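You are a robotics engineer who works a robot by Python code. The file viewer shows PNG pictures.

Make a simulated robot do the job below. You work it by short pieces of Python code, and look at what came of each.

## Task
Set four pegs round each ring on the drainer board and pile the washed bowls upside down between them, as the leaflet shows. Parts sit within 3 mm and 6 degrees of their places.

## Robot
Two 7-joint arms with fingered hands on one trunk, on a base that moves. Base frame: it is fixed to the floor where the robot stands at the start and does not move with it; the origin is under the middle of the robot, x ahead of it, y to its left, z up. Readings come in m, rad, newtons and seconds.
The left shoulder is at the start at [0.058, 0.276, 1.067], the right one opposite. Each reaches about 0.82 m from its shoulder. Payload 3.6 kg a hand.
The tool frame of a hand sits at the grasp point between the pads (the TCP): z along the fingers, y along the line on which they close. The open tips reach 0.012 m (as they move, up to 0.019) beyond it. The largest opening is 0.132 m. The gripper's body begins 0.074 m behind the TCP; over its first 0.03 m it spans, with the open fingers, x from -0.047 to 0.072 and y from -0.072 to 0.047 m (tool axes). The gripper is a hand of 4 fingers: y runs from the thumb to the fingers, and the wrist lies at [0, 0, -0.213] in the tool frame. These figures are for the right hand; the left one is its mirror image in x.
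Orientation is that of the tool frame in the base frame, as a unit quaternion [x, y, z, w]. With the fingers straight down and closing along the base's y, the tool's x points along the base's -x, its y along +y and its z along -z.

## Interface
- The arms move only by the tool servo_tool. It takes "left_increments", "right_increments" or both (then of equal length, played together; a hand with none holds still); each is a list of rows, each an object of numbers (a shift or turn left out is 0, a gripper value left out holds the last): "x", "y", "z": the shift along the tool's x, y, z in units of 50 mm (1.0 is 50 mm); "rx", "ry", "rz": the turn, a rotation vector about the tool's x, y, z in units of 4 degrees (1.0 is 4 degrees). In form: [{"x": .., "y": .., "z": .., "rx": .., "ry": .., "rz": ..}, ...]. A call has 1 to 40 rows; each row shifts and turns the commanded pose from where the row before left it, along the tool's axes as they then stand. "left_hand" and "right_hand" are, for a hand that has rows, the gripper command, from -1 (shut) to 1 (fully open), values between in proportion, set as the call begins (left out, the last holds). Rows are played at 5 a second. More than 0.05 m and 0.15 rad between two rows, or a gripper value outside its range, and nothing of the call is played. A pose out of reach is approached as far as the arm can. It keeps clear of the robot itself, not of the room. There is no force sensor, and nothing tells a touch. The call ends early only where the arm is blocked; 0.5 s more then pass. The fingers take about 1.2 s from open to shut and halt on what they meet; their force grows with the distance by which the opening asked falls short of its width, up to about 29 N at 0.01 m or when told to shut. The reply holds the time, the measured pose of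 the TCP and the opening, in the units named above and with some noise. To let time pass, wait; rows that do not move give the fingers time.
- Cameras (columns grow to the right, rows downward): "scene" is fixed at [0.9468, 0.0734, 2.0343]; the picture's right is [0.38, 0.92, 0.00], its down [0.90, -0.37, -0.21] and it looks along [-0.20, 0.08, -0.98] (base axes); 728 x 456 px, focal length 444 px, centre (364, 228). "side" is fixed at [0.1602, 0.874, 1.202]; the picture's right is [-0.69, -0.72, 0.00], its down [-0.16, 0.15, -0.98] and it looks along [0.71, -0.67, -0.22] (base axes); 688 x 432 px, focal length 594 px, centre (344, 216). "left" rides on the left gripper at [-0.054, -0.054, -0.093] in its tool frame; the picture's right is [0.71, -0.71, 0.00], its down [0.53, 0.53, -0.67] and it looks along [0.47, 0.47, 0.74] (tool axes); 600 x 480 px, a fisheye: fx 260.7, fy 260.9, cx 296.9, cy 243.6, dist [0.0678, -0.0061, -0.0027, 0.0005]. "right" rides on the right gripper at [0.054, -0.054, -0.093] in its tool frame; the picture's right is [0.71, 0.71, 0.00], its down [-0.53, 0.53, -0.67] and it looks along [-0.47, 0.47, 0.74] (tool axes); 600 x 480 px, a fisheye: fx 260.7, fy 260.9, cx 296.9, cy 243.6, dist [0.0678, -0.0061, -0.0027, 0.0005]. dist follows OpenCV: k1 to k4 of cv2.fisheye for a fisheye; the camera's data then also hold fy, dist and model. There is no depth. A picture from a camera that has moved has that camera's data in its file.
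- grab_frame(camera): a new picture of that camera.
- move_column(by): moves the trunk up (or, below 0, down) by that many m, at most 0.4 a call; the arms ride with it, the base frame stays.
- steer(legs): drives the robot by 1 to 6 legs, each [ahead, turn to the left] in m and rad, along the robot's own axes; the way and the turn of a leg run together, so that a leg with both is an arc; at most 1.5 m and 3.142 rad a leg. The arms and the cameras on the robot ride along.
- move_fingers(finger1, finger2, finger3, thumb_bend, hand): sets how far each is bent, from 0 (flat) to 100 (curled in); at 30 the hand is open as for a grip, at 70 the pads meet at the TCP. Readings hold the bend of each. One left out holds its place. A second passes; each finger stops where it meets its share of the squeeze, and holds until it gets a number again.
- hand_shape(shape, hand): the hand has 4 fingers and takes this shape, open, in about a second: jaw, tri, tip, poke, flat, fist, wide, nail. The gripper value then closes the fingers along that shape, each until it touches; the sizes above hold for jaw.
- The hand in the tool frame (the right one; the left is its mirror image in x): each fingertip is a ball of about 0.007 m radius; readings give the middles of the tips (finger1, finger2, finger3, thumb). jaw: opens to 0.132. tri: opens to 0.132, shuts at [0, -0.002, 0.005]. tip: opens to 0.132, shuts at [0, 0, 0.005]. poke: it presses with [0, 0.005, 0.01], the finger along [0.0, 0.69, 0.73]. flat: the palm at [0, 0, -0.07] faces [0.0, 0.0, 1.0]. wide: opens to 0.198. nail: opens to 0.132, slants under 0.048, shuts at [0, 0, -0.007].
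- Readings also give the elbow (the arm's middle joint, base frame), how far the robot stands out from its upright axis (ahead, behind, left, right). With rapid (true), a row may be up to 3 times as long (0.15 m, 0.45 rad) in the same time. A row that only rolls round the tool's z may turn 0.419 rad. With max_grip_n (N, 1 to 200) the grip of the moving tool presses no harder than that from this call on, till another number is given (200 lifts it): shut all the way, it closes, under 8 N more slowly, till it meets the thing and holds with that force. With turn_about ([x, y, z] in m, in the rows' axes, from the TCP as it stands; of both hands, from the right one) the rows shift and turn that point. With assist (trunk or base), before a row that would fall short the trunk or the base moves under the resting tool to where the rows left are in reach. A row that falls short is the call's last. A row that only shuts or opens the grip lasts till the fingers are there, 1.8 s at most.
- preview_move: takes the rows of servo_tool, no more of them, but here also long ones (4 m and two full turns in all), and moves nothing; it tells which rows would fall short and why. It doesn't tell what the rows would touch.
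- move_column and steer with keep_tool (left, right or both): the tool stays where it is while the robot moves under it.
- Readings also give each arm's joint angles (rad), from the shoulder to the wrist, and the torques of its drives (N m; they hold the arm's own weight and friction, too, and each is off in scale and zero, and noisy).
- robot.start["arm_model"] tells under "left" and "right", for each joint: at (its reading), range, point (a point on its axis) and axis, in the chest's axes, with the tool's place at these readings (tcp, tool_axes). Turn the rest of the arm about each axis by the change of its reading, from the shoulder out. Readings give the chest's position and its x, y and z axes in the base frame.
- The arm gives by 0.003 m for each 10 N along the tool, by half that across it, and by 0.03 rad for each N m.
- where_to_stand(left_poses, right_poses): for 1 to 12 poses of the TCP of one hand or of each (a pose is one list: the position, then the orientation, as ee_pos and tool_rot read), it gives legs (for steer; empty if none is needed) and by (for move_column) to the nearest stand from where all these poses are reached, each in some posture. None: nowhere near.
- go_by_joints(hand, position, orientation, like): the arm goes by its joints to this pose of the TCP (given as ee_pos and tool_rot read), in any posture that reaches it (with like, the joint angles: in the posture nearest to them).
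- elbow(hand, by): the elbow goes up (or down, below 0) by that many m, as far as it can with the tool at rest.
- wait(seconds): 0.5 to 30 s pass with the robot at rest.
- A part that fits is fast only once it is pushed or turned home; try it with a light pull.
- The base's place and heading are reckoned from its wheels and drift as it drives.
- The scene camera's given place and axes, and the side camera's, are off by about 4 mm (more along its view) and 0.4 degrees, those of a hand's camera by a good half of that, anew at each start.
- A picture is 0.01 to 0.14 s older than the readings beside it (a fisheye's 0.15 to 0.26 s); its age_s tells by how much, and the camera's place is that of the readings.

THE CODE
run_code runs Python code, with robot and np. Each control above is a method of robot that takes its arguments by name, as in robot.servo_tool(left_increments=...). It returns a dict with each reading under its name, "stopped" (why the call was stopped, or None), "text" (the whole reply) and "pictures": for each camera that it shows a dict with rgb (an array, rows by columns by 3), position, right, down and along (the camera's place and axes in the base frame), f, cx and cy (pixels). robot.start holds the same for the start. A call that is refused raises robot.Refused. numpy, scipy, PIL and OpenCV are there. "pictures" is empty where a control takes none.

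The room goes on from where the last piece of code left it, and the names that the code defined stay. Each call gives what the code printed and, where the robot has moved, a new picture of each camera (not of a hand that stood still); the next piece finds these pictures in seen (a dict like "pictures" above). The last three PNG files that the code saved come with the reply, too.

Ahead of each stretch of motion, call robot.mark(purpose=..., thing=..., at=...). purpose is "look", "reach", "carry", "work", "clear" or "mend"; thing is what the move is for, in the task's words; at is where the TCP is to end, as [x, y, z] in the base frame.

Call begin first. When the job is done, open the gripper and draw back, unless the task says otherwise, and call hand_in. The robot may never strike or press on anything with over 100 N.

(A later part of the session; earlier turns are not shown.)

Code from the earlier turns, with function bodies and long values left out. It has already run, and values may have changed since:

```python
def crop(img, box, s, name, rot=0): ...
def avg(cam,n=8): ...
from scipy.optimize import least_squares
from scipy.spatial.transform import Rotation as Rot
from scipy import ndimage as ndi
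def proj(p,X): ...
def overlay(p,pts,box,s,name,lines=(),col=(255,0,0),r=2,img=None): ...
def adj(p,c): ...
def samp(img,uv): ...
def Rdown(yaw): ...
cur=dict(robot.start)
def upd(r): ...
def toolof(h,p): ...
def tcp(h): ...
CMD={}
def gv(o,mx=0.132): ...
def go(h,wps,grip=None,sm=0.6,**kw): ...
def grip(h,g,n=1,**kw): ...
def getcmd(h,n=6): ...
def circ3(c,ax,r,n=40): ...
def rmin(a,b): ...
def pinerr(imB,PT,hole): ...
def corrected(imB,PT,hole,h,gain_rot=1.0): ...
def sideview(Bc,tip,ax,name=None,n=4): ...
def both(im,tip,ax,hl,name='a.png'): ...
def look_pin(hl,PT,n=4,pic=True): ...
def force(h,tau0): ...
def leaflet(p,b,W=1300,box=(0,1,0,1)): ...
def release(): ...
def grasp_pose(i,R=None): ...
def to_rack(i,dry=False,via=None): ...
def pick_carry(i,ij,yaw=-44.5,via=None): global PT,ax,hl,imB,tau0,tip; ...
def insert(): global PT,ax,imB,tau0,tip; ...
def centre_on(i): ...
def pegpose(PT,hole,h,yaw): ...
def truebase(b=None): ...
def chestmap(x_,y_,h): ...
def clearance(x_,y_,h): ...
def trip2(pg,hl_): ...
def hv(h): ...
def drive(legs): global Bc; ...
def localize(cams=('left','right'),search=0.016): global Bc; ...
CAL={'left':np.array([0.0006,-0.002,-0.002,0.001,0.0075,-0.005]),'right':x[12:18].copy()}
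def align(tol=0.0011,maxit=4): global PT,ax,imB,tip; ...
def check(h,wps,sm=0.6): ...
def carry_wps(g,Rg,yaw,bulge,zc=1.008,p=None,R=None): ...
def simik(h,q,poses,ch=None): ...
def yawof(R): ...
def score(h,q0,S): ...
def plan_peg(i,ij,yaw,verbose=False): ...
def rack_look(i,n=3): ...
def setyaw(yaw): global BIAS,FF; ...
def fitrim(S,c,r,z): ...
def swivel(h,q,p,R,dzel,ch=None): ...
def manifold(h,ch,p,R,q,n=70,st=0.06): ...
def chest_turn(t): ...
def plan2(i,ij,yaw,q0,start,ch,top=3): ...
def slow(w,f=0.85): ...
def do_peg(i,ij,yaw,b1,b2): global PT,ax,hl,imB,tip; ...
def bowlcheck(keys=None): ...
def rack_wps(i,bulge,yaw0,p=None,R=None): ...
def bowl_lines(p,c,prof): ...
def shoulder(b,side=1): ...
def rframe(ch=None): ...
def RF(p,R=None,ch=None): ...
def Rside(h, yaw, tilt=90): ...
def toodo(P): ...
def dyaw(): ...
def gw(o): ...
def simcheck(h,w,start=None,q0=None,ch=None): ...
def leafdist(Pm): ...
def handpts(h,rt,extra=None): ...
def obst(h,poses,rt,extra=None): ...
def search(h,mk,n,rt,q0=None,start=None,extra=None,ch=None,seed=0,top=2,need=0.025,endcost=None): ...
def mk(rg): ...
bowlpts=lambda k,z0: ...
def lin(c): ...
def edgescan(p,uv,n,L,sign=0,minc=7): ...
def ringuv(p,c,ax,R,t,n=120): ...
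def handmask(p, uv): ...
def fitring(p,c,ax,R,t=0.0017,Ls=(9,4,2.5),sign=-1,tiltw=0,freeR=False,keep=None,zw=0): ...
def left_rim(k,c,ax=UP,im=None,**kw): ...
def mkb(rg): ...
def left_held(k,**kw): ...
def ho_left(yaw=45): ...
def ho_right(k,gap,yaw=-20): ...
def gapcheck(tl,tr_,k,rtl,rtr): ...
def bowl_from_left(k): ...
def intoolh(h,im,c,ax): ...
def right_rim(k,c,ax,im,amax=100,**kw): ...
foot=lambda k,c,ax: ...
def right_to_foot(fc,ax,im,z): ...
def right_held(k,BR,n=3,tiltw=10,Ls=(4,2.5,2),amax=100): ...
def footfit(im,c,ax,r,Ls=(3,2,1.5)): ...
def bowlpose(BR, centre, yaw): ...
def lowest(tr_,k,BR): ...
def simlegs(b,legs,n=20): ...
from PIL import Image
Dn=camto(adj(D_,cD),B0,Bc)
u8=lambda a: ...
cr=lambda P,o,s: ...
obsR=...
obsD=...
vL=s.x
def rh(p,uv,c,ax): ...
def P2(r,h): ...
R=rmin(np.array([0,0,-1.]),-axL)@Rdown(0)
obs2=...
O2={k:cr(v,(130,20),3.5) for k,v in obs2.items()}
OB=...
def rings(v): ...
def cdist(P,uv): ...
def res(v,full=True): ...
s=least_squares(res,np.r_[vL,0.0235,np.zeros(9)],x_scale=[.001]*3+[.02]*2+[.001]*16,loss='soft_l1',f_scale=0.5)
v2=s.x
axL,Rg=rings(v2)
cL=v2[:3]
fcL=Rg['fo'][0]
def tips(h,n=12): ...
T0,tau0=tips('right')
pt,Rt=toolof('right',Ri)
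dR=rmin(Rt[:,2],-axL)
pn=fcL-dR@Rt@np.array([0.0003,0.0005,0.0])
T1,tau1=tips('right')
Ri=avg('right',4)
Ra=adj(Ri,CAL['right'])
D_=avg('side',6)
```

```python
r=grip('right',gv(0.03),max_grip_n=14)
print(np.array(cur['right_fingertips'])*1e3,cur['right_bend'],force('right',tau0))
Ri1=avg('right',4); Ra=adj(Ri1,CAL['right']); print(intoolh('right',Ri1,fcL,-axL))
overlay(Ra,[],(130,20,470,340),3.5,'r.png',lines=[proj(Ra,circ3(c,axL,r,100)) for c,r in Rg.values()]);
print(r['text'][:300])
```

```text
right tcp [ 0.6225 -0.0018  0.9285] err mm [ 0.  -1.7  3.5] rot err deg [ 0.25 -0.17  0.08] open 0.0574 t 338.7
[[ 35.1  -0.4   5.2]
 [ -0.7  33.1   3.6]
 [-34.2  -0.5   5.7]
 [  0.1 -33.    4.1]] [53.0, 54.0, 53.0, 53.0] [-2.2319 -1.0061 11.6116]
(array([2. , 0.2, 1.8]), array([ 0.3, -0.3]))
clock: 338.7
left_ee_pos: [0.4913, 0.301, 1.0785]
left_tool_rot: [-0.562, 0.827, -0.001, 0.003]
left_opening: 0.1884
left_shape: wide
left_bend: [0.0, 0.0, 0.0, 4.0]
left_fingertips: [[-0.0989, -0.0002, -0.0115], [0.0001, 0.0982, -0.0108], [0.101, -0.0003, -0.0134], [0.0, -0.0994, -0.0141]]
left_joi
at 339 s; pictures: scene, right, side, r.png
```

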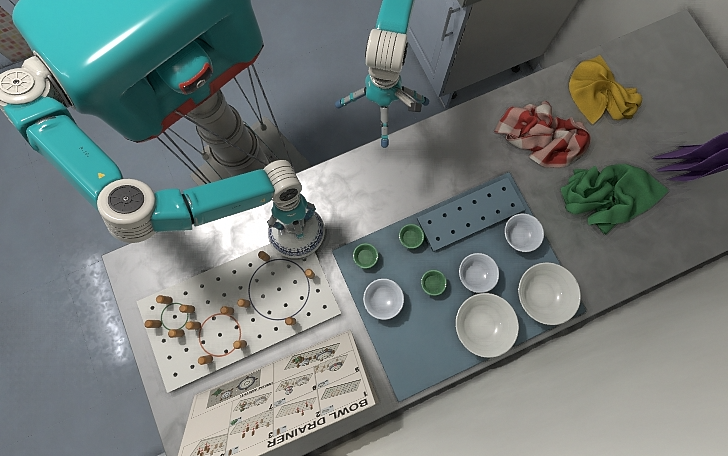

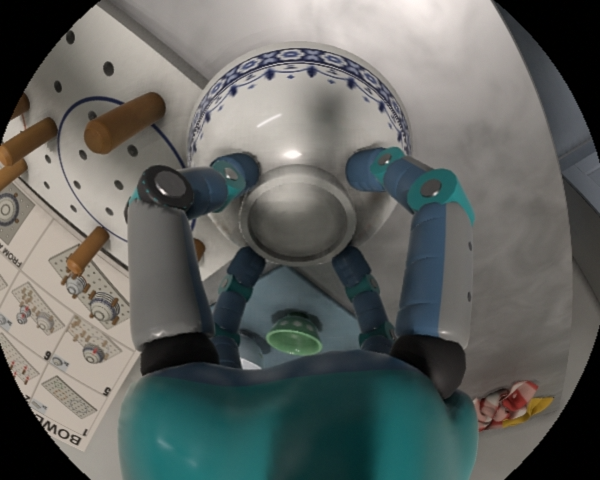

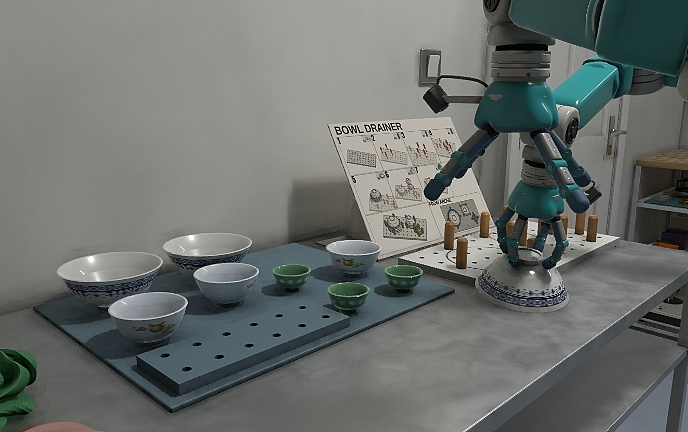

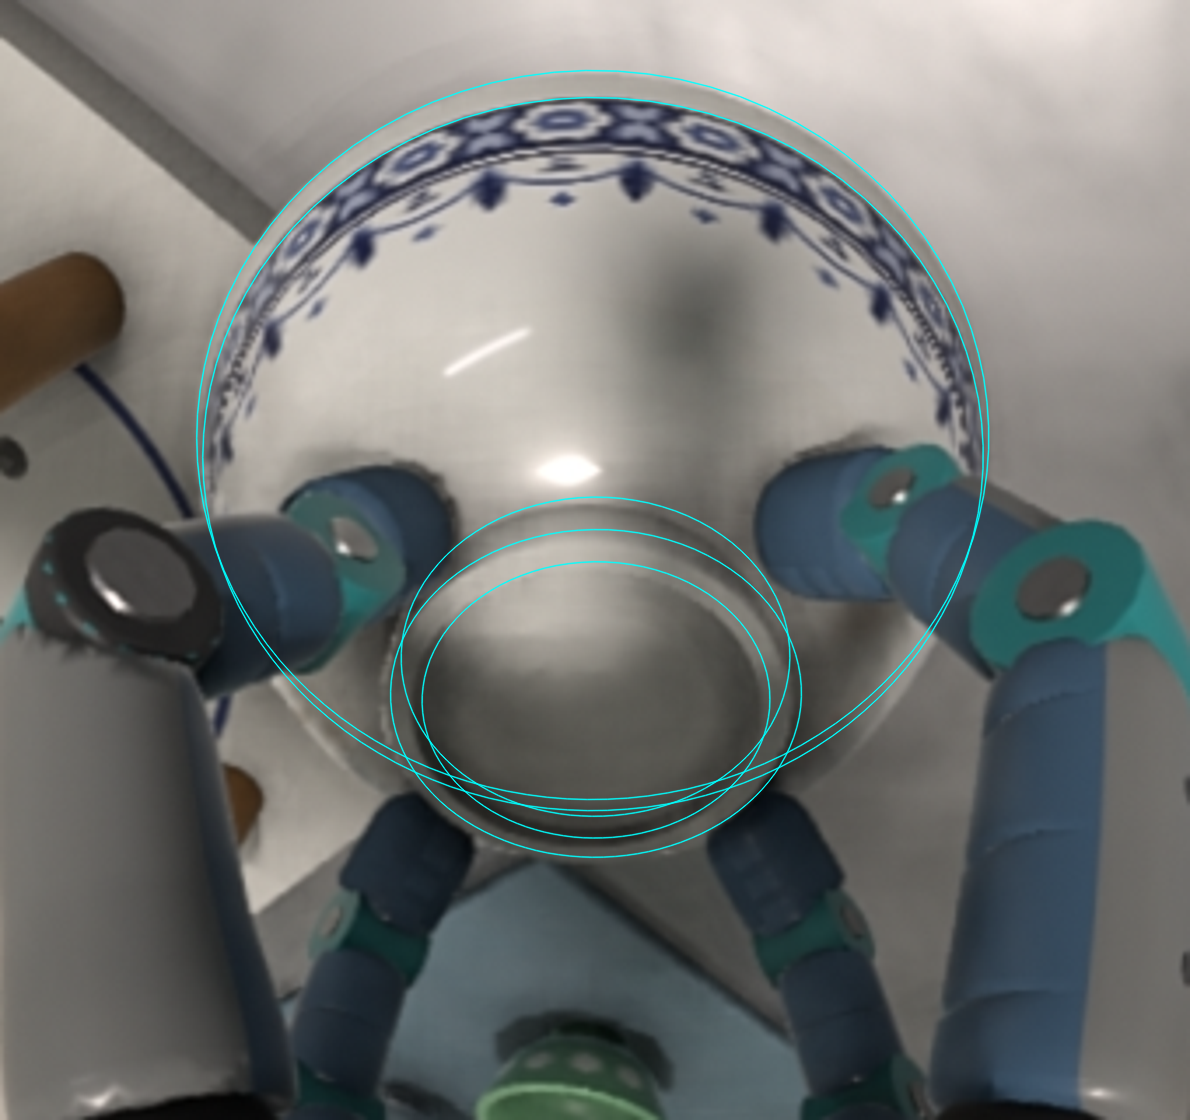

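```python
PROF={'L':np.array([(76.7,1.5),(72.6,8.1),(65,21.5),(57,34),(45,46),(35,53),(27.1,56.3)])*1e-3}
def toolcam(h,im):
    # the camera as it sits in the tool frame (with my mount correction)
    pt,Rt=toolof(h,im); a=adj(im,CAL[h]); q=dict(a); q['position']=Rt.T@(a['position']-pt)
    for k in('right','down','along'): q[k]=Rt.T@a[k]
    return q
def surf(k,c,ax,cam,hs,amax=62,n=160):
    e1=cam['position']-c; e1-=ax*(e1@ax); e1/=np.linalg.norm(e1); e2=np.cross(ax,e1); a=np.radians(np.linspace(-amax,amax,n)); rad=np.outer(np.cos(a),e1)+np.outer(np.sin(a),e2)
    return np.concatenate([c+ax*h+rad*np.interp(h,PROF[k][:,1],PROF[k][:,0]) for h in hs])
def track(ref,new,X,c):
    def pre(p,s): 
        g=p['rgb'].astype(float).mean(2); g=np.log(g+10); return ndi.gaussian_filter(g,s)-ndi.gaussian_filter(g,6)
    v=np.zeros(6); sm=lambda g,uv: ndi.map_coordinates(g,[uv[:,1]-.5,uv[:,0]-.5],order=1,mode='nearest')
    for s_ in (2.5,1.2,0.7):
        a=sm(pre(ref,s_),proj(ref,X)); g=pre(new,s_)
        f=lambda v: sm(g,proj(new,c+v[:3]*1e-3+(X-c)@Rot.from_rotvec(v[3:]*0.01745).as_matrix().T))-a
        s=least_squares(lambda v:f(v-10),v+10,diff_step=3e-3,loss='soft_l1',f_scale=0.1); v=s.x-10
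    return v,np.sqrt(np.mean(s.fun**2))/a.std()
Ri1=avg('right',4); ref=toolcam('right',Ri1); pt,Rt=toolof('right',Ri1)
cT=Rt.T@(cL-pt); aT=Rt.T@axL; XT=surf('L',cT,aT,ref,np.arange(0.007,0.034,0.001),amax=58); fT=cT+aT*0.0651
print(track(ref,toolcam('right',avg('right',3)),XT,fT))
go('right',[(CMD['right'][0]+axL*0.012,None,0.03)])
def st():
    im=avg('right',3); v,e=track(ref,toolcam('right',im),XT,fT); print('shift',v[:3].round(2),'turn',v[3:].round(2),round(e,2),'tips',(np.array(cur['right_fingertips'])*1e3).round(1).tolist(),cur['right_opening'],cur['clock']); return im
im=st(); print(force('right',tau0))
upd(robot.wait(seconds=1.0)); im=st()
overlay(adj(im,CAL['right']),proj(ref,XT[::7]),(130,20,470,340),3.5,'r.png',r=1);
```

```text
(array([-0.    ,  0.0036,  0.0023,  0.0047, -0.0005,  0.001 ]), np.float64(0.009699078560121846))
right tcp [0.6201 0.001  0.938 ] err mm [-0.7 -0.1  1.1] rot err deg [ 0.02 -0.34  0.15] open 0.046 t 340.2
shift [ 0.36 -0.83 10.71] turn [-0.03 -0.04  0.11] 0.18 tips [[28.6, 0.1, 3.4], [0.1, 25.9, 4.4], [-28.0, 0.7, 4.1], [-0.3, -24.7, 2.7]] 0.046 340.2
[0.4977 1.1251 2.8625]
shift [-0.81 -0.57 12.19] turn [ 0.05 -0.11  0.03] 0.16 tips [[21.3, 0.2, 5.0], [0.5, 20.8, 4.9], [-22.1, -0.6, 5.0], [0.6, -21.0, 4.7]] 0.0302 342.1
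at 342 s; pictures: scene, right, side, r.png
```

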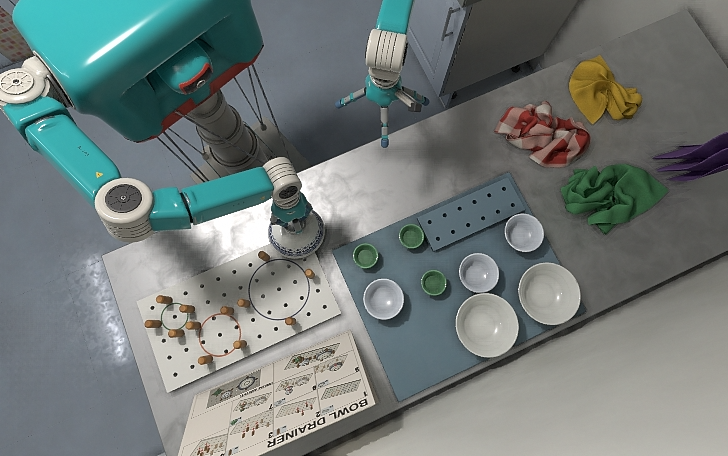

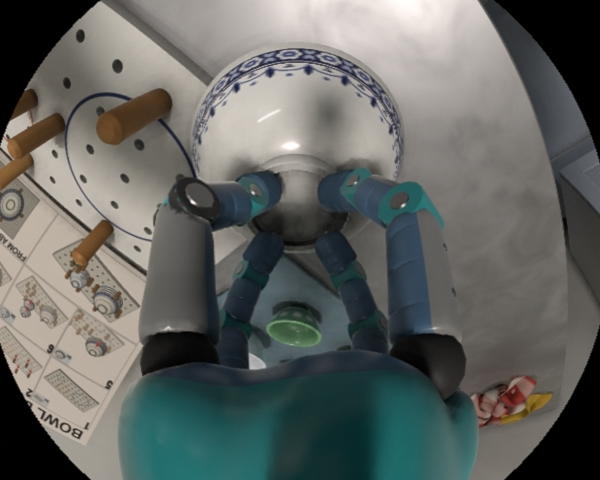

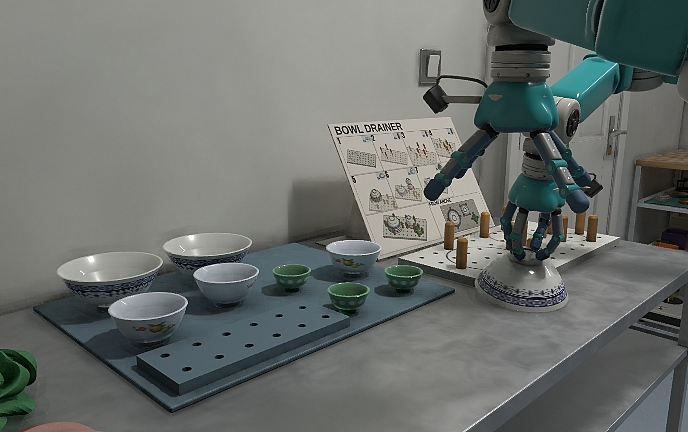

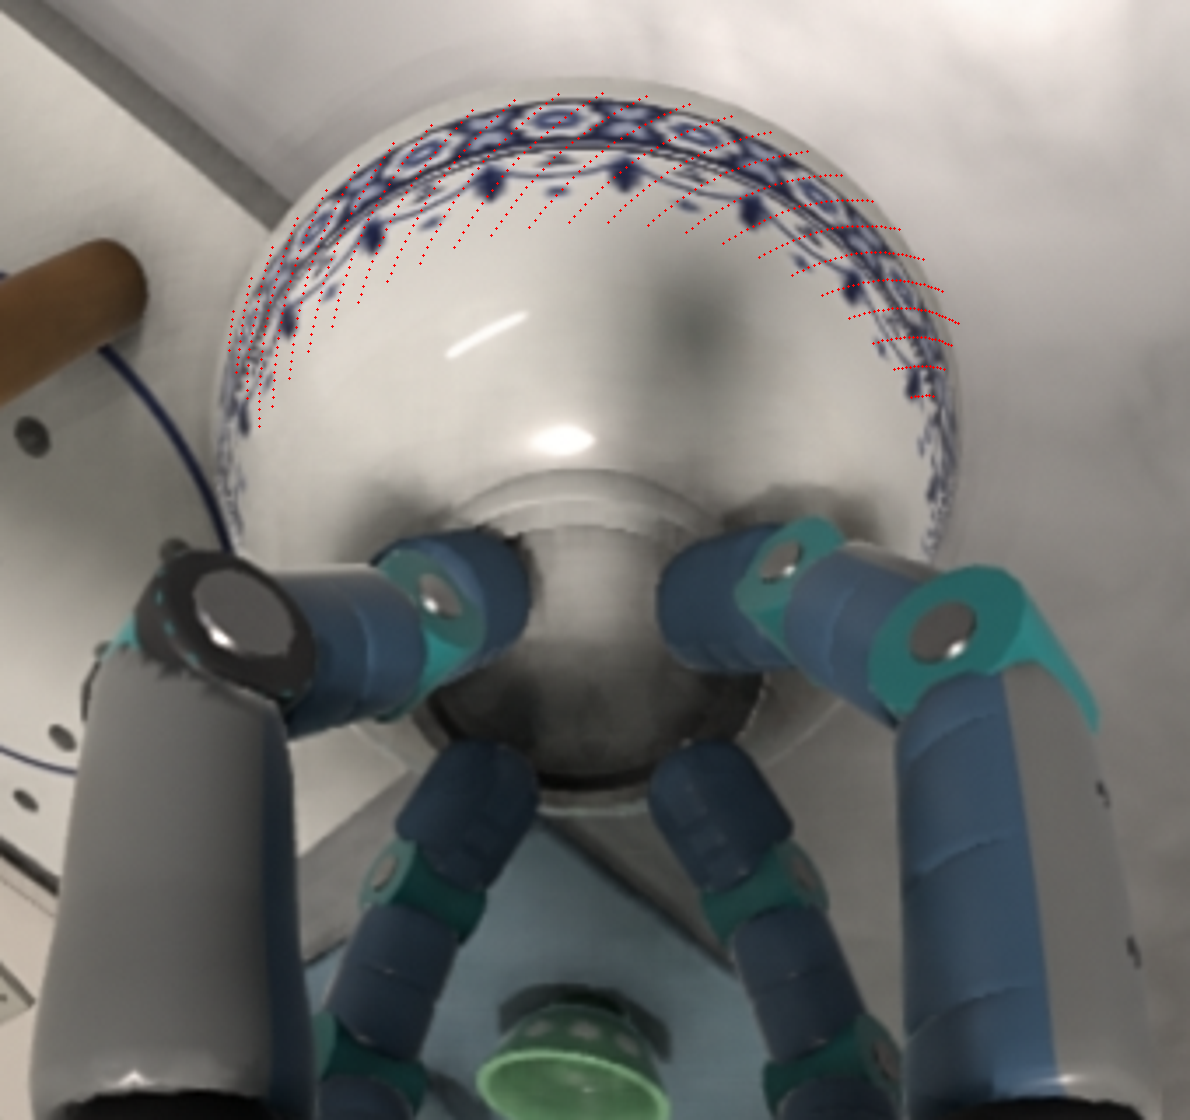

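```python
robot.mark(purpose='mend',thing='fallen large bowl',at=[float(x) for x in cL+axL*0.012])
upd(robot.hand_shape(shape='wide',hand='right')); print(cur['right_opening'],cur['right_fingertips'])
pt,Rt=tcp('right'); err=pt-CMD['right'][0]
R=rmin(np.array([0,0,-1.]),-axL)@Rdown(np.radians(-45))
tgt=cL+axL*0.013-np.array([-0.001,-0.0015,0.002])
w=[(tgt+axL*0.04,R,0.06),(tgt,R,0.05)]
simcheck('right',w)
go('right',w,grip=gw(0.172))
Ri2=avg('right',4); Ra=adj(Ri2,CAL['right']); print(intoolh('right',Ri2,cL,-axL),(np.array(cur['right_fingertips'])*1e3).round(1).tolist())
overlay(Ra,[],(60,0,540,380),2.5,'r.png',lines=[proj(Ra,circ3(c,axL,r,100)) for c,r in Rg.values()]);
D_=avg('side',6); crop(D_['rgb'],(450,200,600,330),7,'d.png')
```

```text
0.1963 [[0.1023, -0.0002, -0.0133], [-0.0004, 0.1015, -0.0144], [-0.102, 0.0009, -0.015], [0.0001, -0.1018, -0.015]]
right margin 0.68 step 0.10 err 0.000 [ 1.5   0.29 -1.69  1.24  1.48 -1.25  0.82] elbow min z 1.20
right tcp [ 0.6282 -0.0072  0.8733] err mm [-0.6 -1.8  0.3] rot err deg [-0.03  0.11 -0.03] open 0.1753 t 346.6
(array([ 0.2,  0. , 11.2]), array([-0.1,  0.1])) [[92.6, -0.4, -8.1], [0.4, 92.6, -7.3], [-92.2, -0.6, -4.9], [-0.2, -91.7, -8.0]]
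at 347 s; pictures: scene, right, side, r.png, d.png
```

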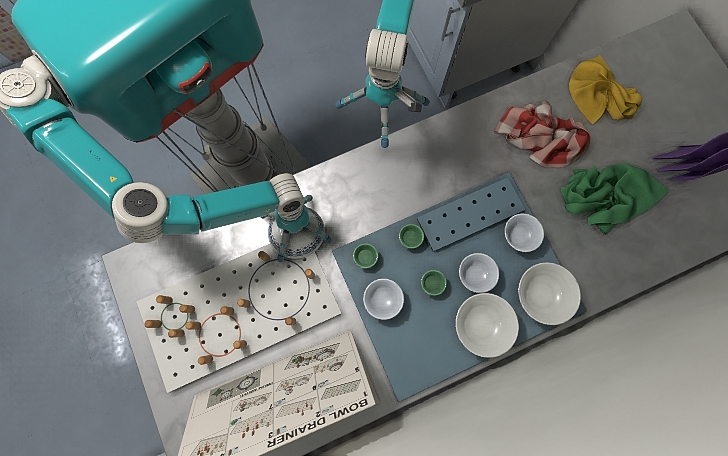

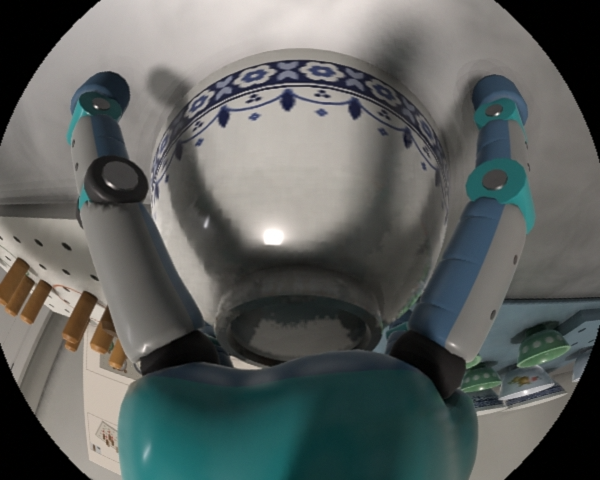

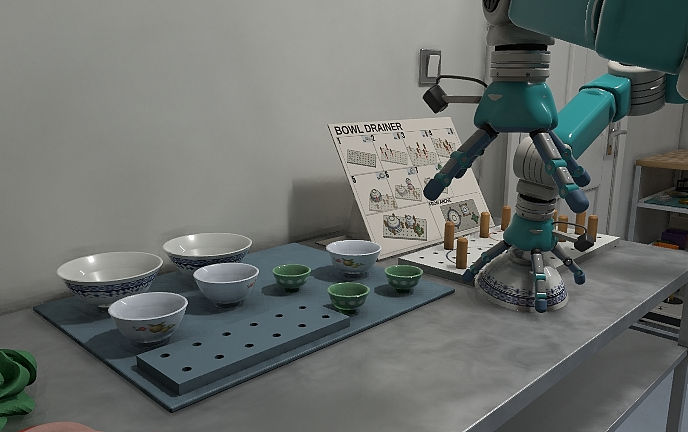

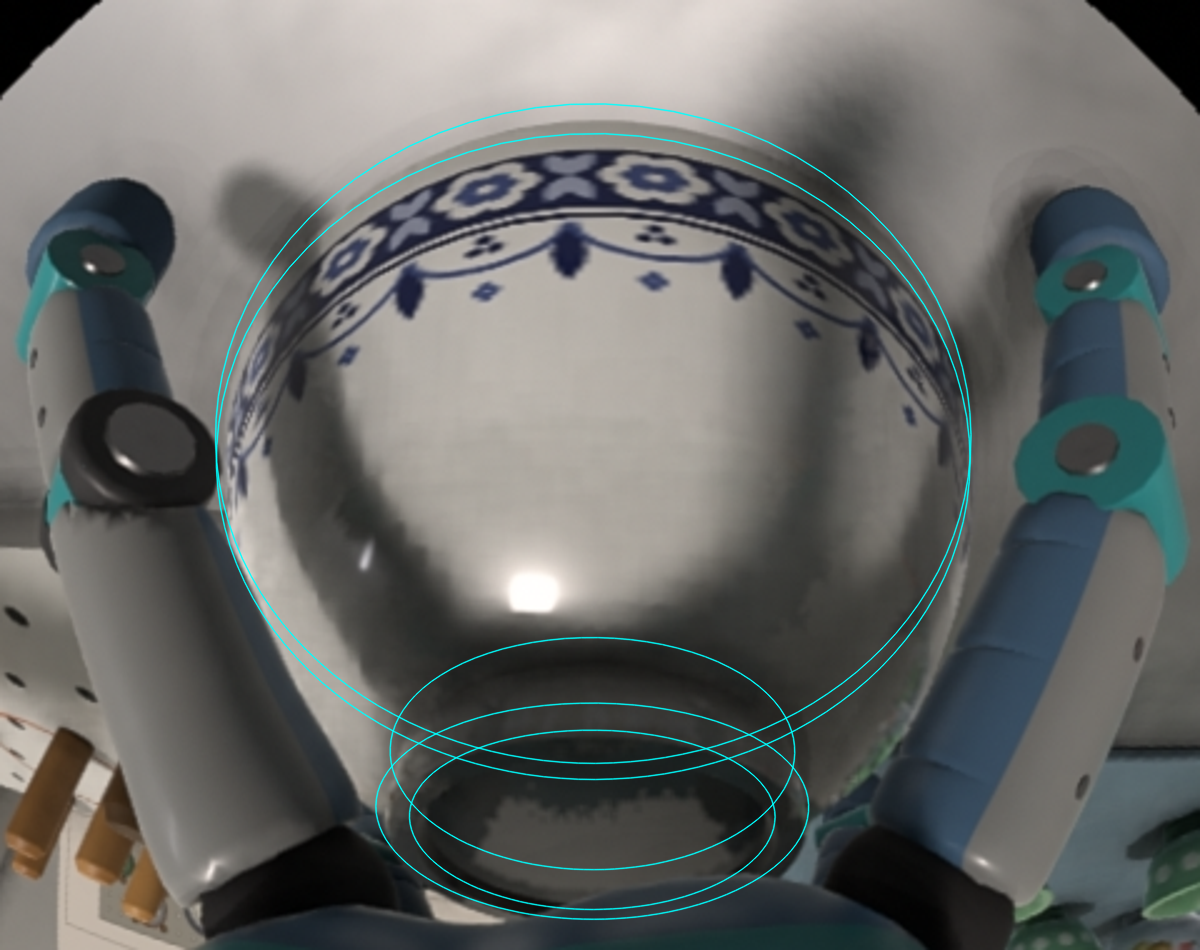

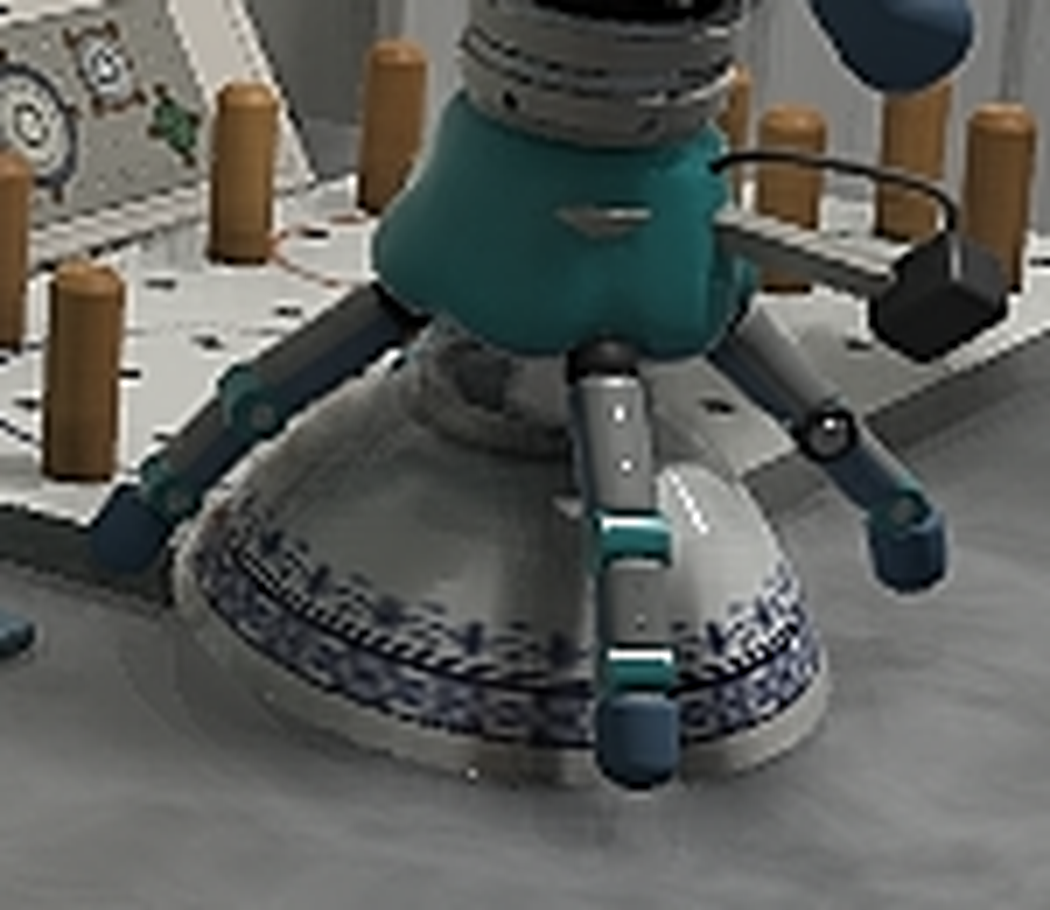

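```python
def unwrap(k,cam,c,ax,hs,amax=70,n=561):
    X=surf(k,c,ax,cam,hs,amax,n); return samp(cam['rgb'],proj(cam,X)).reshape(len(hs),n,3)
def edgefit(cam,c,ax,circs,Ls=(8,4,2.5,2),tiltw=3,amax=65):
    # circs: (r,h,sign,amax) circles on the bowl; ax points from rim to foot
    c0=np.array(c,float); a0=np.array(ax,float); e1=cam['position']-c0; e1-=a0*(e1@a0); e1/=np.linalg.norm(e1); e2=np.cross(a0,e1); v=np.zeros(5)
    def pts(v,r,h,am):
        a=a0+v[3]*e1+v[4]*e2; a/=np.linalg.norm(a); f1=e1-a*(e1@a); f1/=np.linalg.norm(f1); f2=np.cross(a,f1)
        t=np.radians(np.linspace(-am,am,90)) if np.isscalar(am) else np.radians(am); rad=np.outer(np.cos(t),f1)+np.outer(np.sin(t),f2); X=c0+v[:3]+a*h+rad*r
        uv=proj(cam,X); tg=proj(cam,X+np.cross(a,rad)*1e-4)-uv; n=np.c_[tg[:,1],-tg[:,0]]; n/=np.linalg.norm(n,axis=1)[:,None]
        n[((proj(cam,X+rad*1e-4)-uv)*n).sum(1)<0]*=-1; return uv,n,a
    for it,L in enumerate(Ls):
        D=[]
        for r,h,sg,am in circs:
            uv,n,_=pts(v,r,h,am); off=edgescan(cam,uv,n,L,sg); ok=~np.isnan(off)&handmask(cam,uv); D.append(((uv+n*np.nan_to_num(off)[:,None])[ok],n[ok],ok))
        def f(v): return np.concatenate([((pts(v,r,h,am)[0][ok]-e)*n).sum(1) for (r,h,sg,am),(e,n,ok) in zip(circs,D)]+[np.repeat(v[3:5]*(tiltw+(40 if it==0 else 0)),8)])
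        s=least_squares(f,v,loss='cauchy',f_scale=0.2*L,x_scale=[.001]*3+[.02,.02]); v=s.x
    r_=abs(s.fun[:-16]); return c0+v[:3],pts(v,0.01,0,10)[2],(r_<0.7).sum(),np.median(r_),np.concatenate([d[0] for d in D])
cam2=toolcam('right',Ri2); pt,Rt=toolof('right',Ri2); c2=Rt.T@(cL-pt); a2=Rt.T@axL
g0=c2+np.array([-0.0017,0.0017,0])
c3,a3,n_,m_,e=edgefit(cam2,g0,a2,[(0.0726,0.0081,1,68)],tiltw=30); print(c3*1e3,np.degrees(a3[:2]),n_,m_)
hs=np.arange(0,0.04,0.0002)
U=np.concatenate([unwrap('L',cam2,c3,a3,hs),unwrap('L',ref,cT,aT,hs)]); Image.fromarray(u8(U)).resize((1122,800)).save('u.png')
overlay(cam2,e,(60,0,540,380),2.5,'r.png',r=1,lines=[proj(cam2,circ3(c3+a3*h,a3,r,100)) for r,h in [(0.0768,0),(0.0726,0.0081),(0.0272,0.0562),(0.0272,0.0651),(0.023,0.0651)]]);
```

```text
[-0.3025  2.3    10.2471] [-0.1709 -0.2345] 80 0.1697069739264479
at 347 s; pictures: u.png, r.png
```

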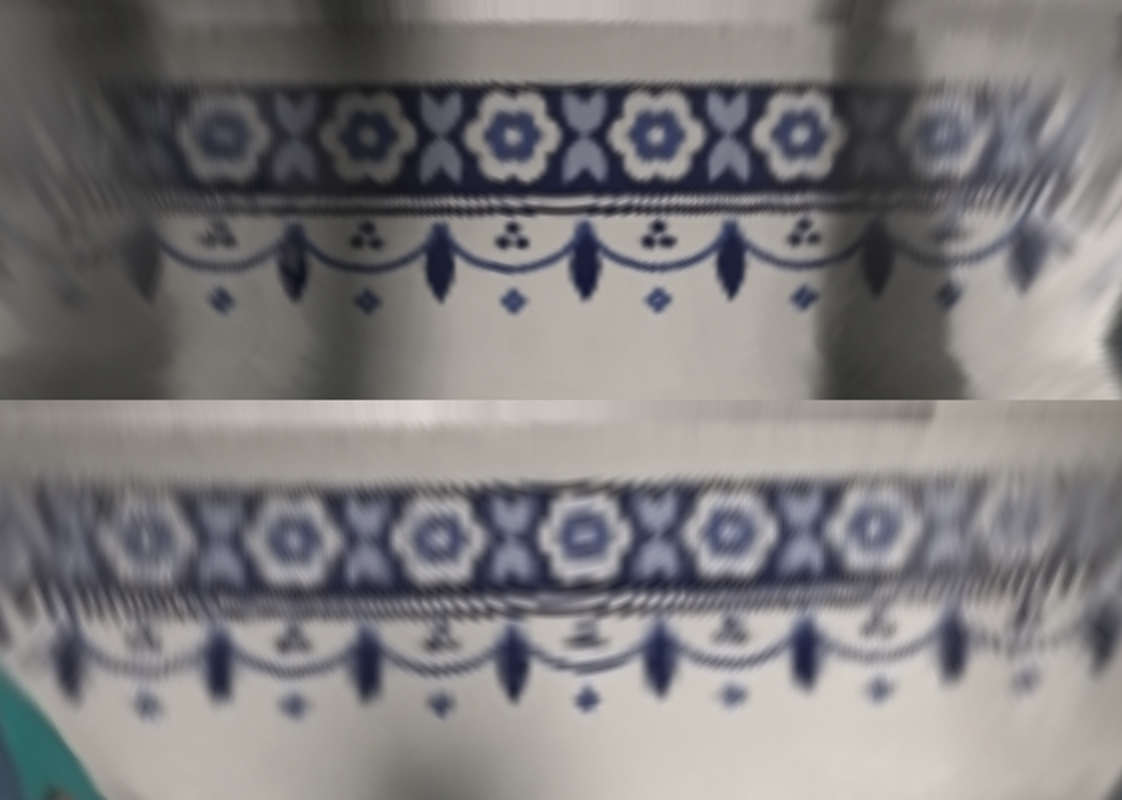

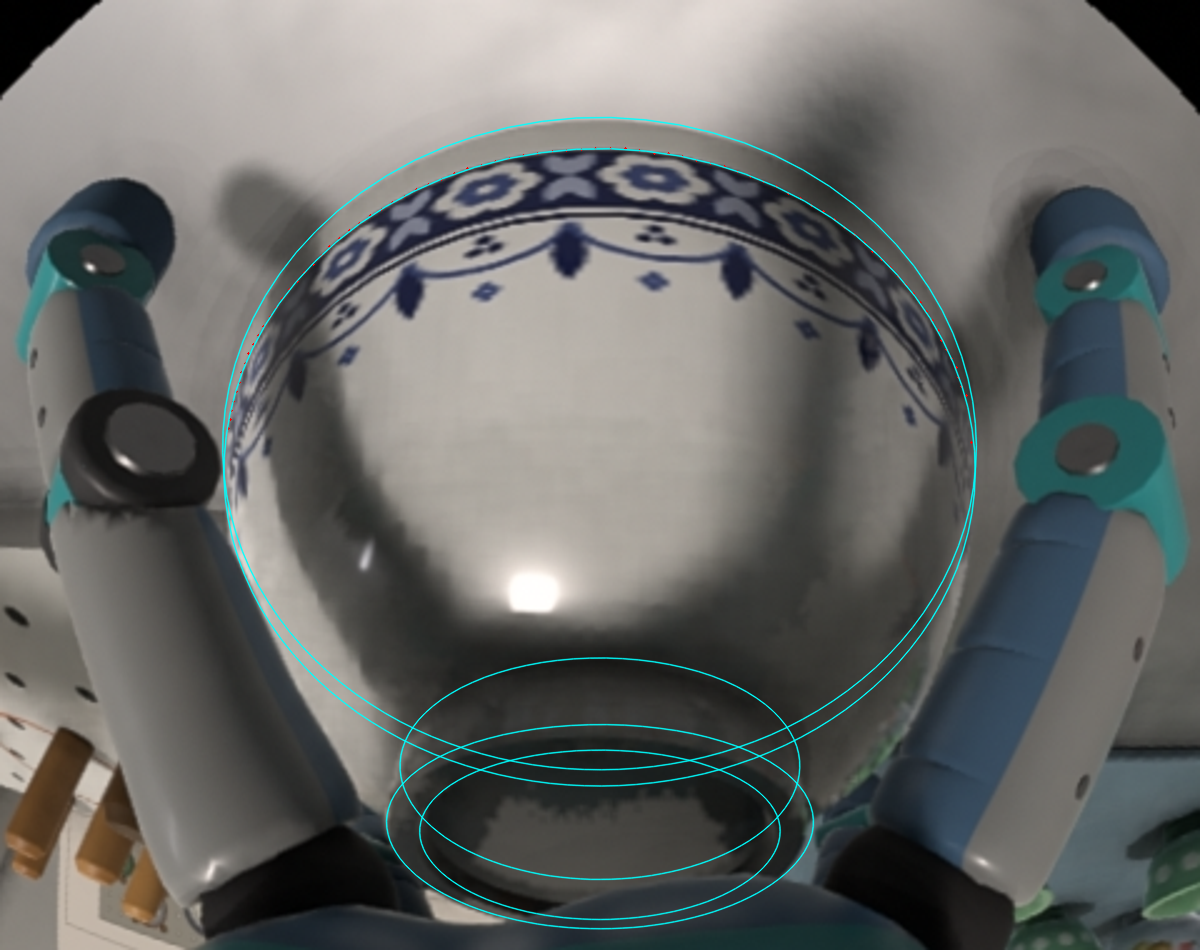

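```python
ref=cam2; cT,aT=c3,a3; XT=surf('L',cT,aT,ref,np.arange(0.006,0.033,0.001),amax=45); fT=cT
r=grip('right',gw(0.12),n=7,max_grip_n=14)
im=st(); tau0=np.array(cur['right_joint torques'])
overlay(adj(im,CAL['right']),[],(60,0,540,380),2.5,'r.png',r=1);
D_=avg('side',6); crop(D_['rgb'],(450,200,600,330),7,'d.png')
```

```text
right tcp [ 0.6277 -0.0053  0.874 ] err mm [-1.1  0.1  1. ] rot err deg [0.13 0.21 0.07] open 0.1406 t 348.8
shift [-0.63 -0.55  1.  ] turn [ 0.28 -0.07 -0.08] 0.37 tips [[73.1, -0.6, 4.5], [0.2, 77.3, 1.3], [-78.6, -0.6, 1.9], [0.1, -75.5, 3.4]] 0.1406 348.8
at 349 s; pictures: scene, right, side, r.png, d.png
```

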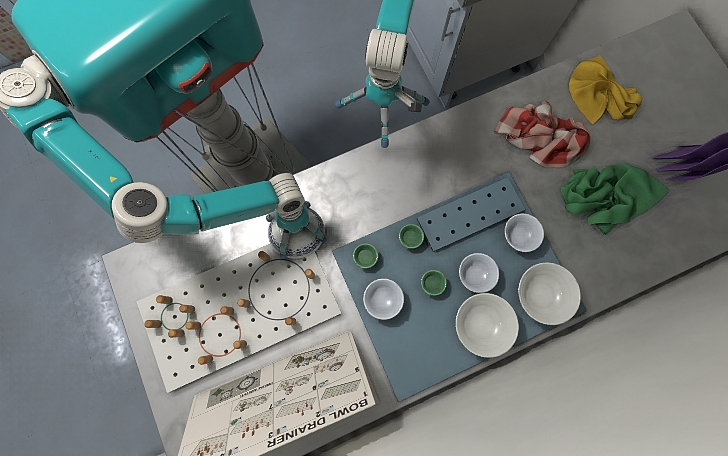

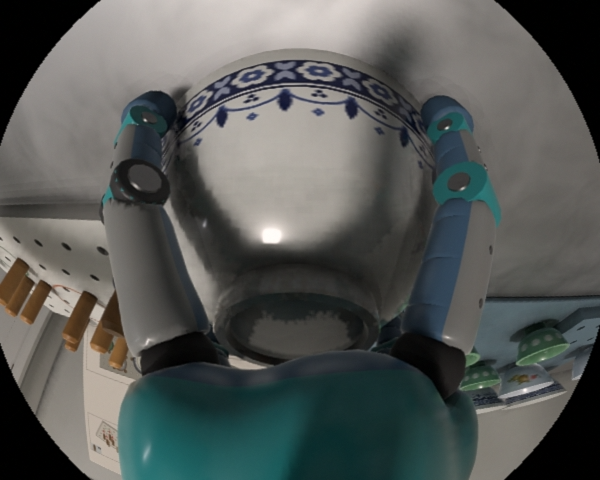

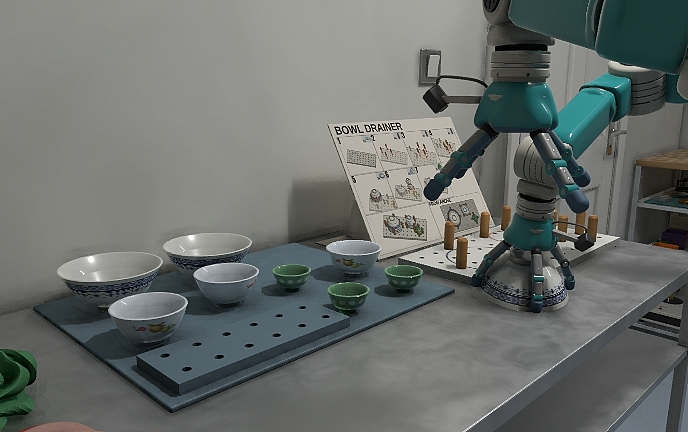

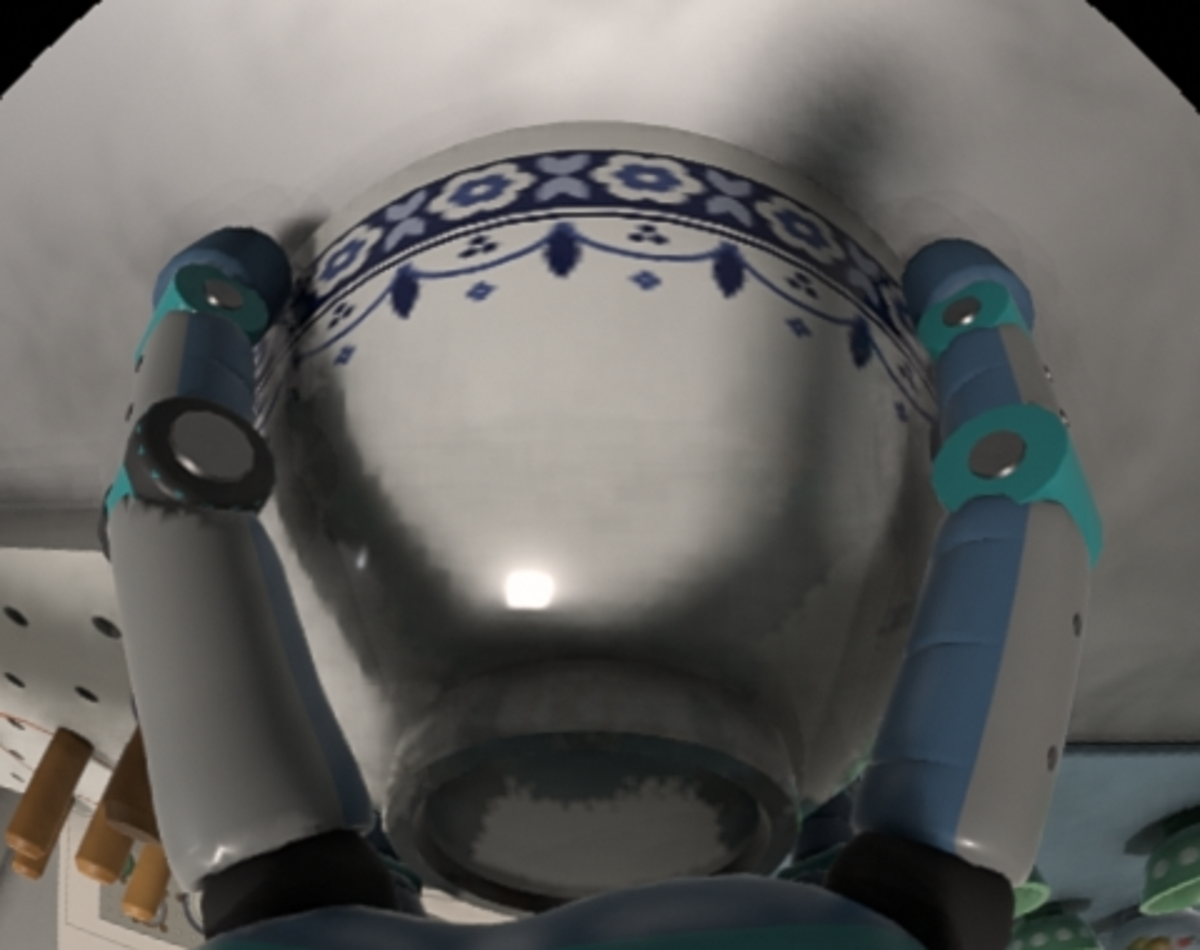

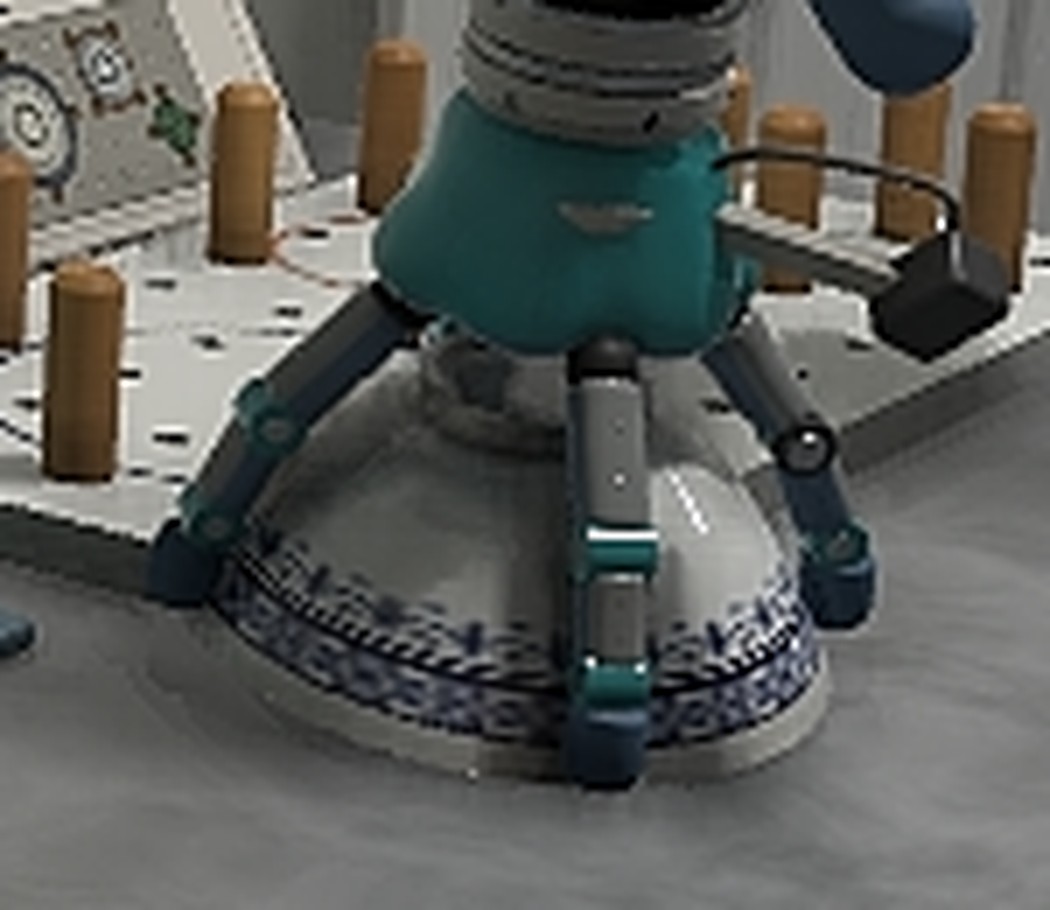

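```python
ref=toolcam('right',im); cT=cT+np.array([-0.63,-0.55,1.0])*1e-3; XT=surf('L',cT,aT,ref,np.arange(0.006,0.033,0.001),amax=33); fT=cT
go('right',[(CMD['right'][0]+np.array([0,0,0.010]),None,0.01)])
im=st(); print(force('right',tau0))
D_=avg('side',6); crop(D_['rgb'],(450,200,600,330),7,'d.png')
```

```text
right tcp [ 0.6299 -0.0067  0.8821] err mm [ 1.1 -1.3 -0.9] rot err deg [-0.15  0.04 -0.07] open 0.1273 t 350.5
shift [ 0.15 -1.83  8.9 ] turn [-0.11  0.26 -0.14] 0.17 tips [[71.2, -0.4, 5.9], [0.2, 73.2, 4.9], [-75.2, 0.3, 3.2], [0.3, -74.6, 3.6]] 0.1273 350.5
[-0.4484 -2.3255 -3.6631]
at 353 s; pictures: scene, right, side, d.png
```

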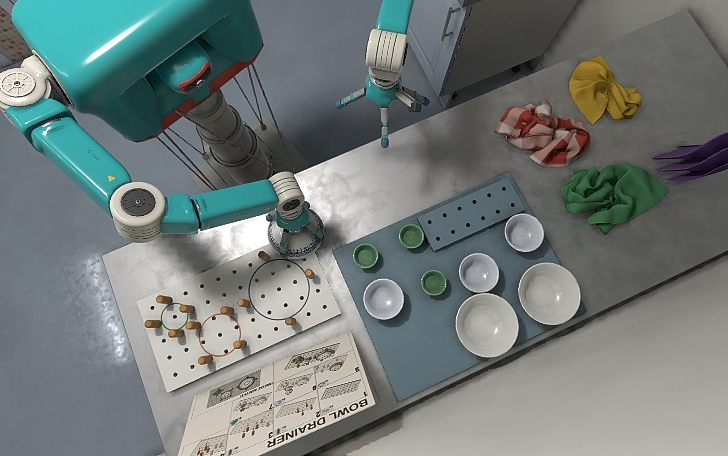

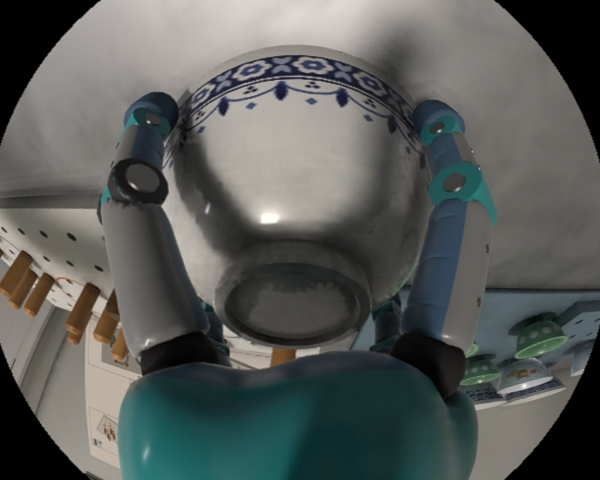

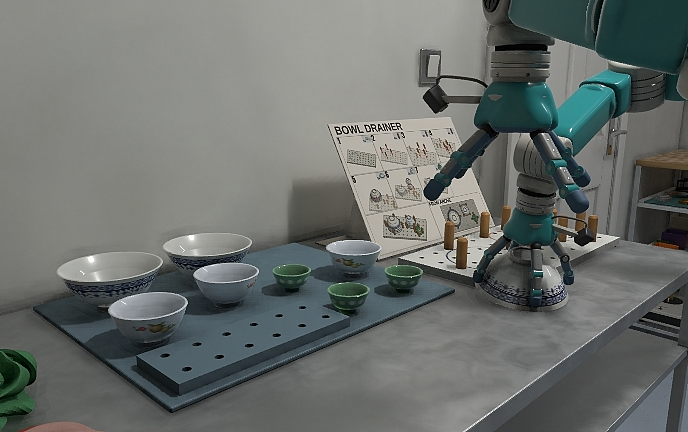

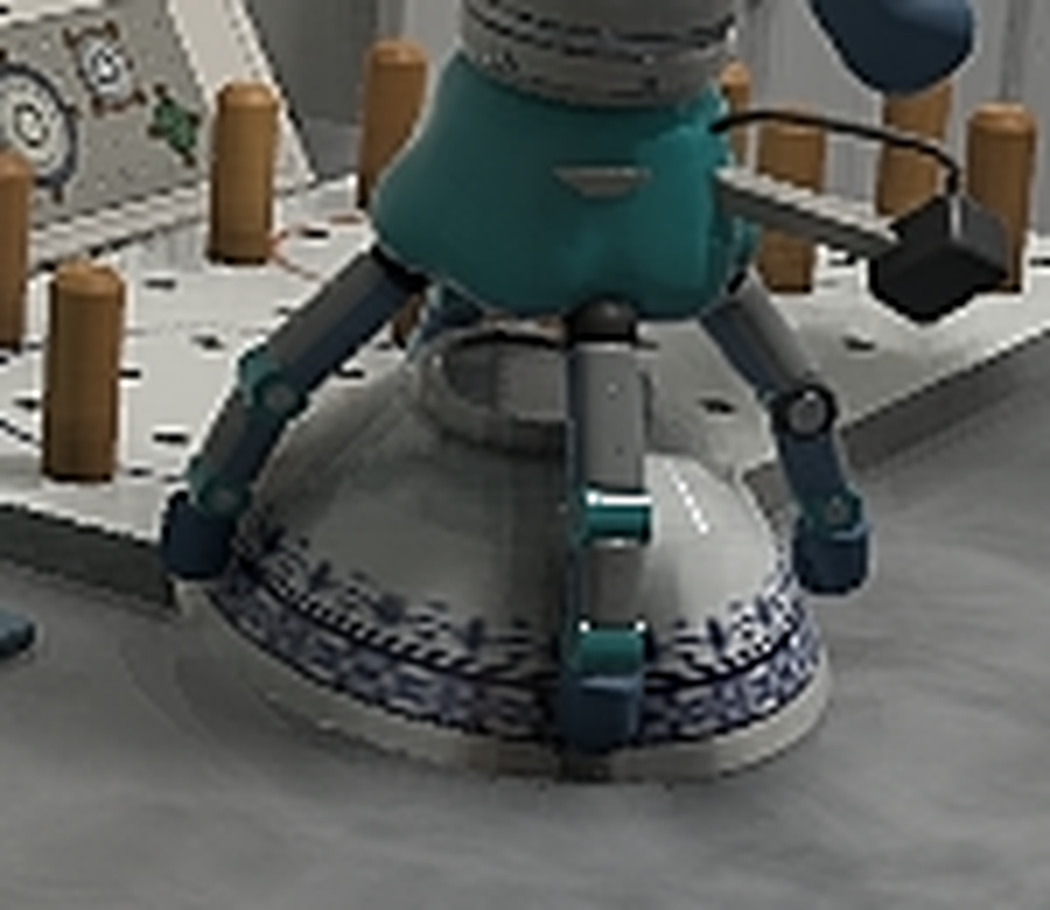

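```python
def balls(cam,T,r=0.007):
    out=[]
    for t in T:
        d=t-cam['position']; d/=np.linalg.norm(d); out.append(proj(cam,circ3(t,d,r,40)))
    return out
Tfree=np.array([[92.6,-0.4,-8.1],[0.4,92.6,-7.3],[-92.2,-0.6,-4.9],[-0.2,-91.7,-8.0]])*1e-3
Tcl=np.array([[73.1,-0.6,4.5],[0.2,77.3,1.3],[-78.6,-0.6,1.9],[0.1,-75.5,3.4]])*1e-3
Tft=np.array([[35.1,-0.4,5.2],[-0.7,33.1,3.6],[-34.2,-0.5,5.7],[0.1,-33.,4.1]])*1e-3
A=overlay(cam2,[],(50,50,550,220),2.6,None,lines=balls(cam2,Tfree))
B=overlay(ref,[],(50,50,550,220),2.6,None,lines=balls(ref,Tcl))
cf=toolcam('right',Ri1); C=overlay(cf,[],(175,130,425,300),5.2,None,lines=balls(cf,Tft))
Image.fromarray(np.concatenate([A,B,C])).save('r.png')
print(cur['right_bend'])
```

```text
[31.0, 30.0, 28.0, 31.0]
at 353 s; pictures: r.png
```

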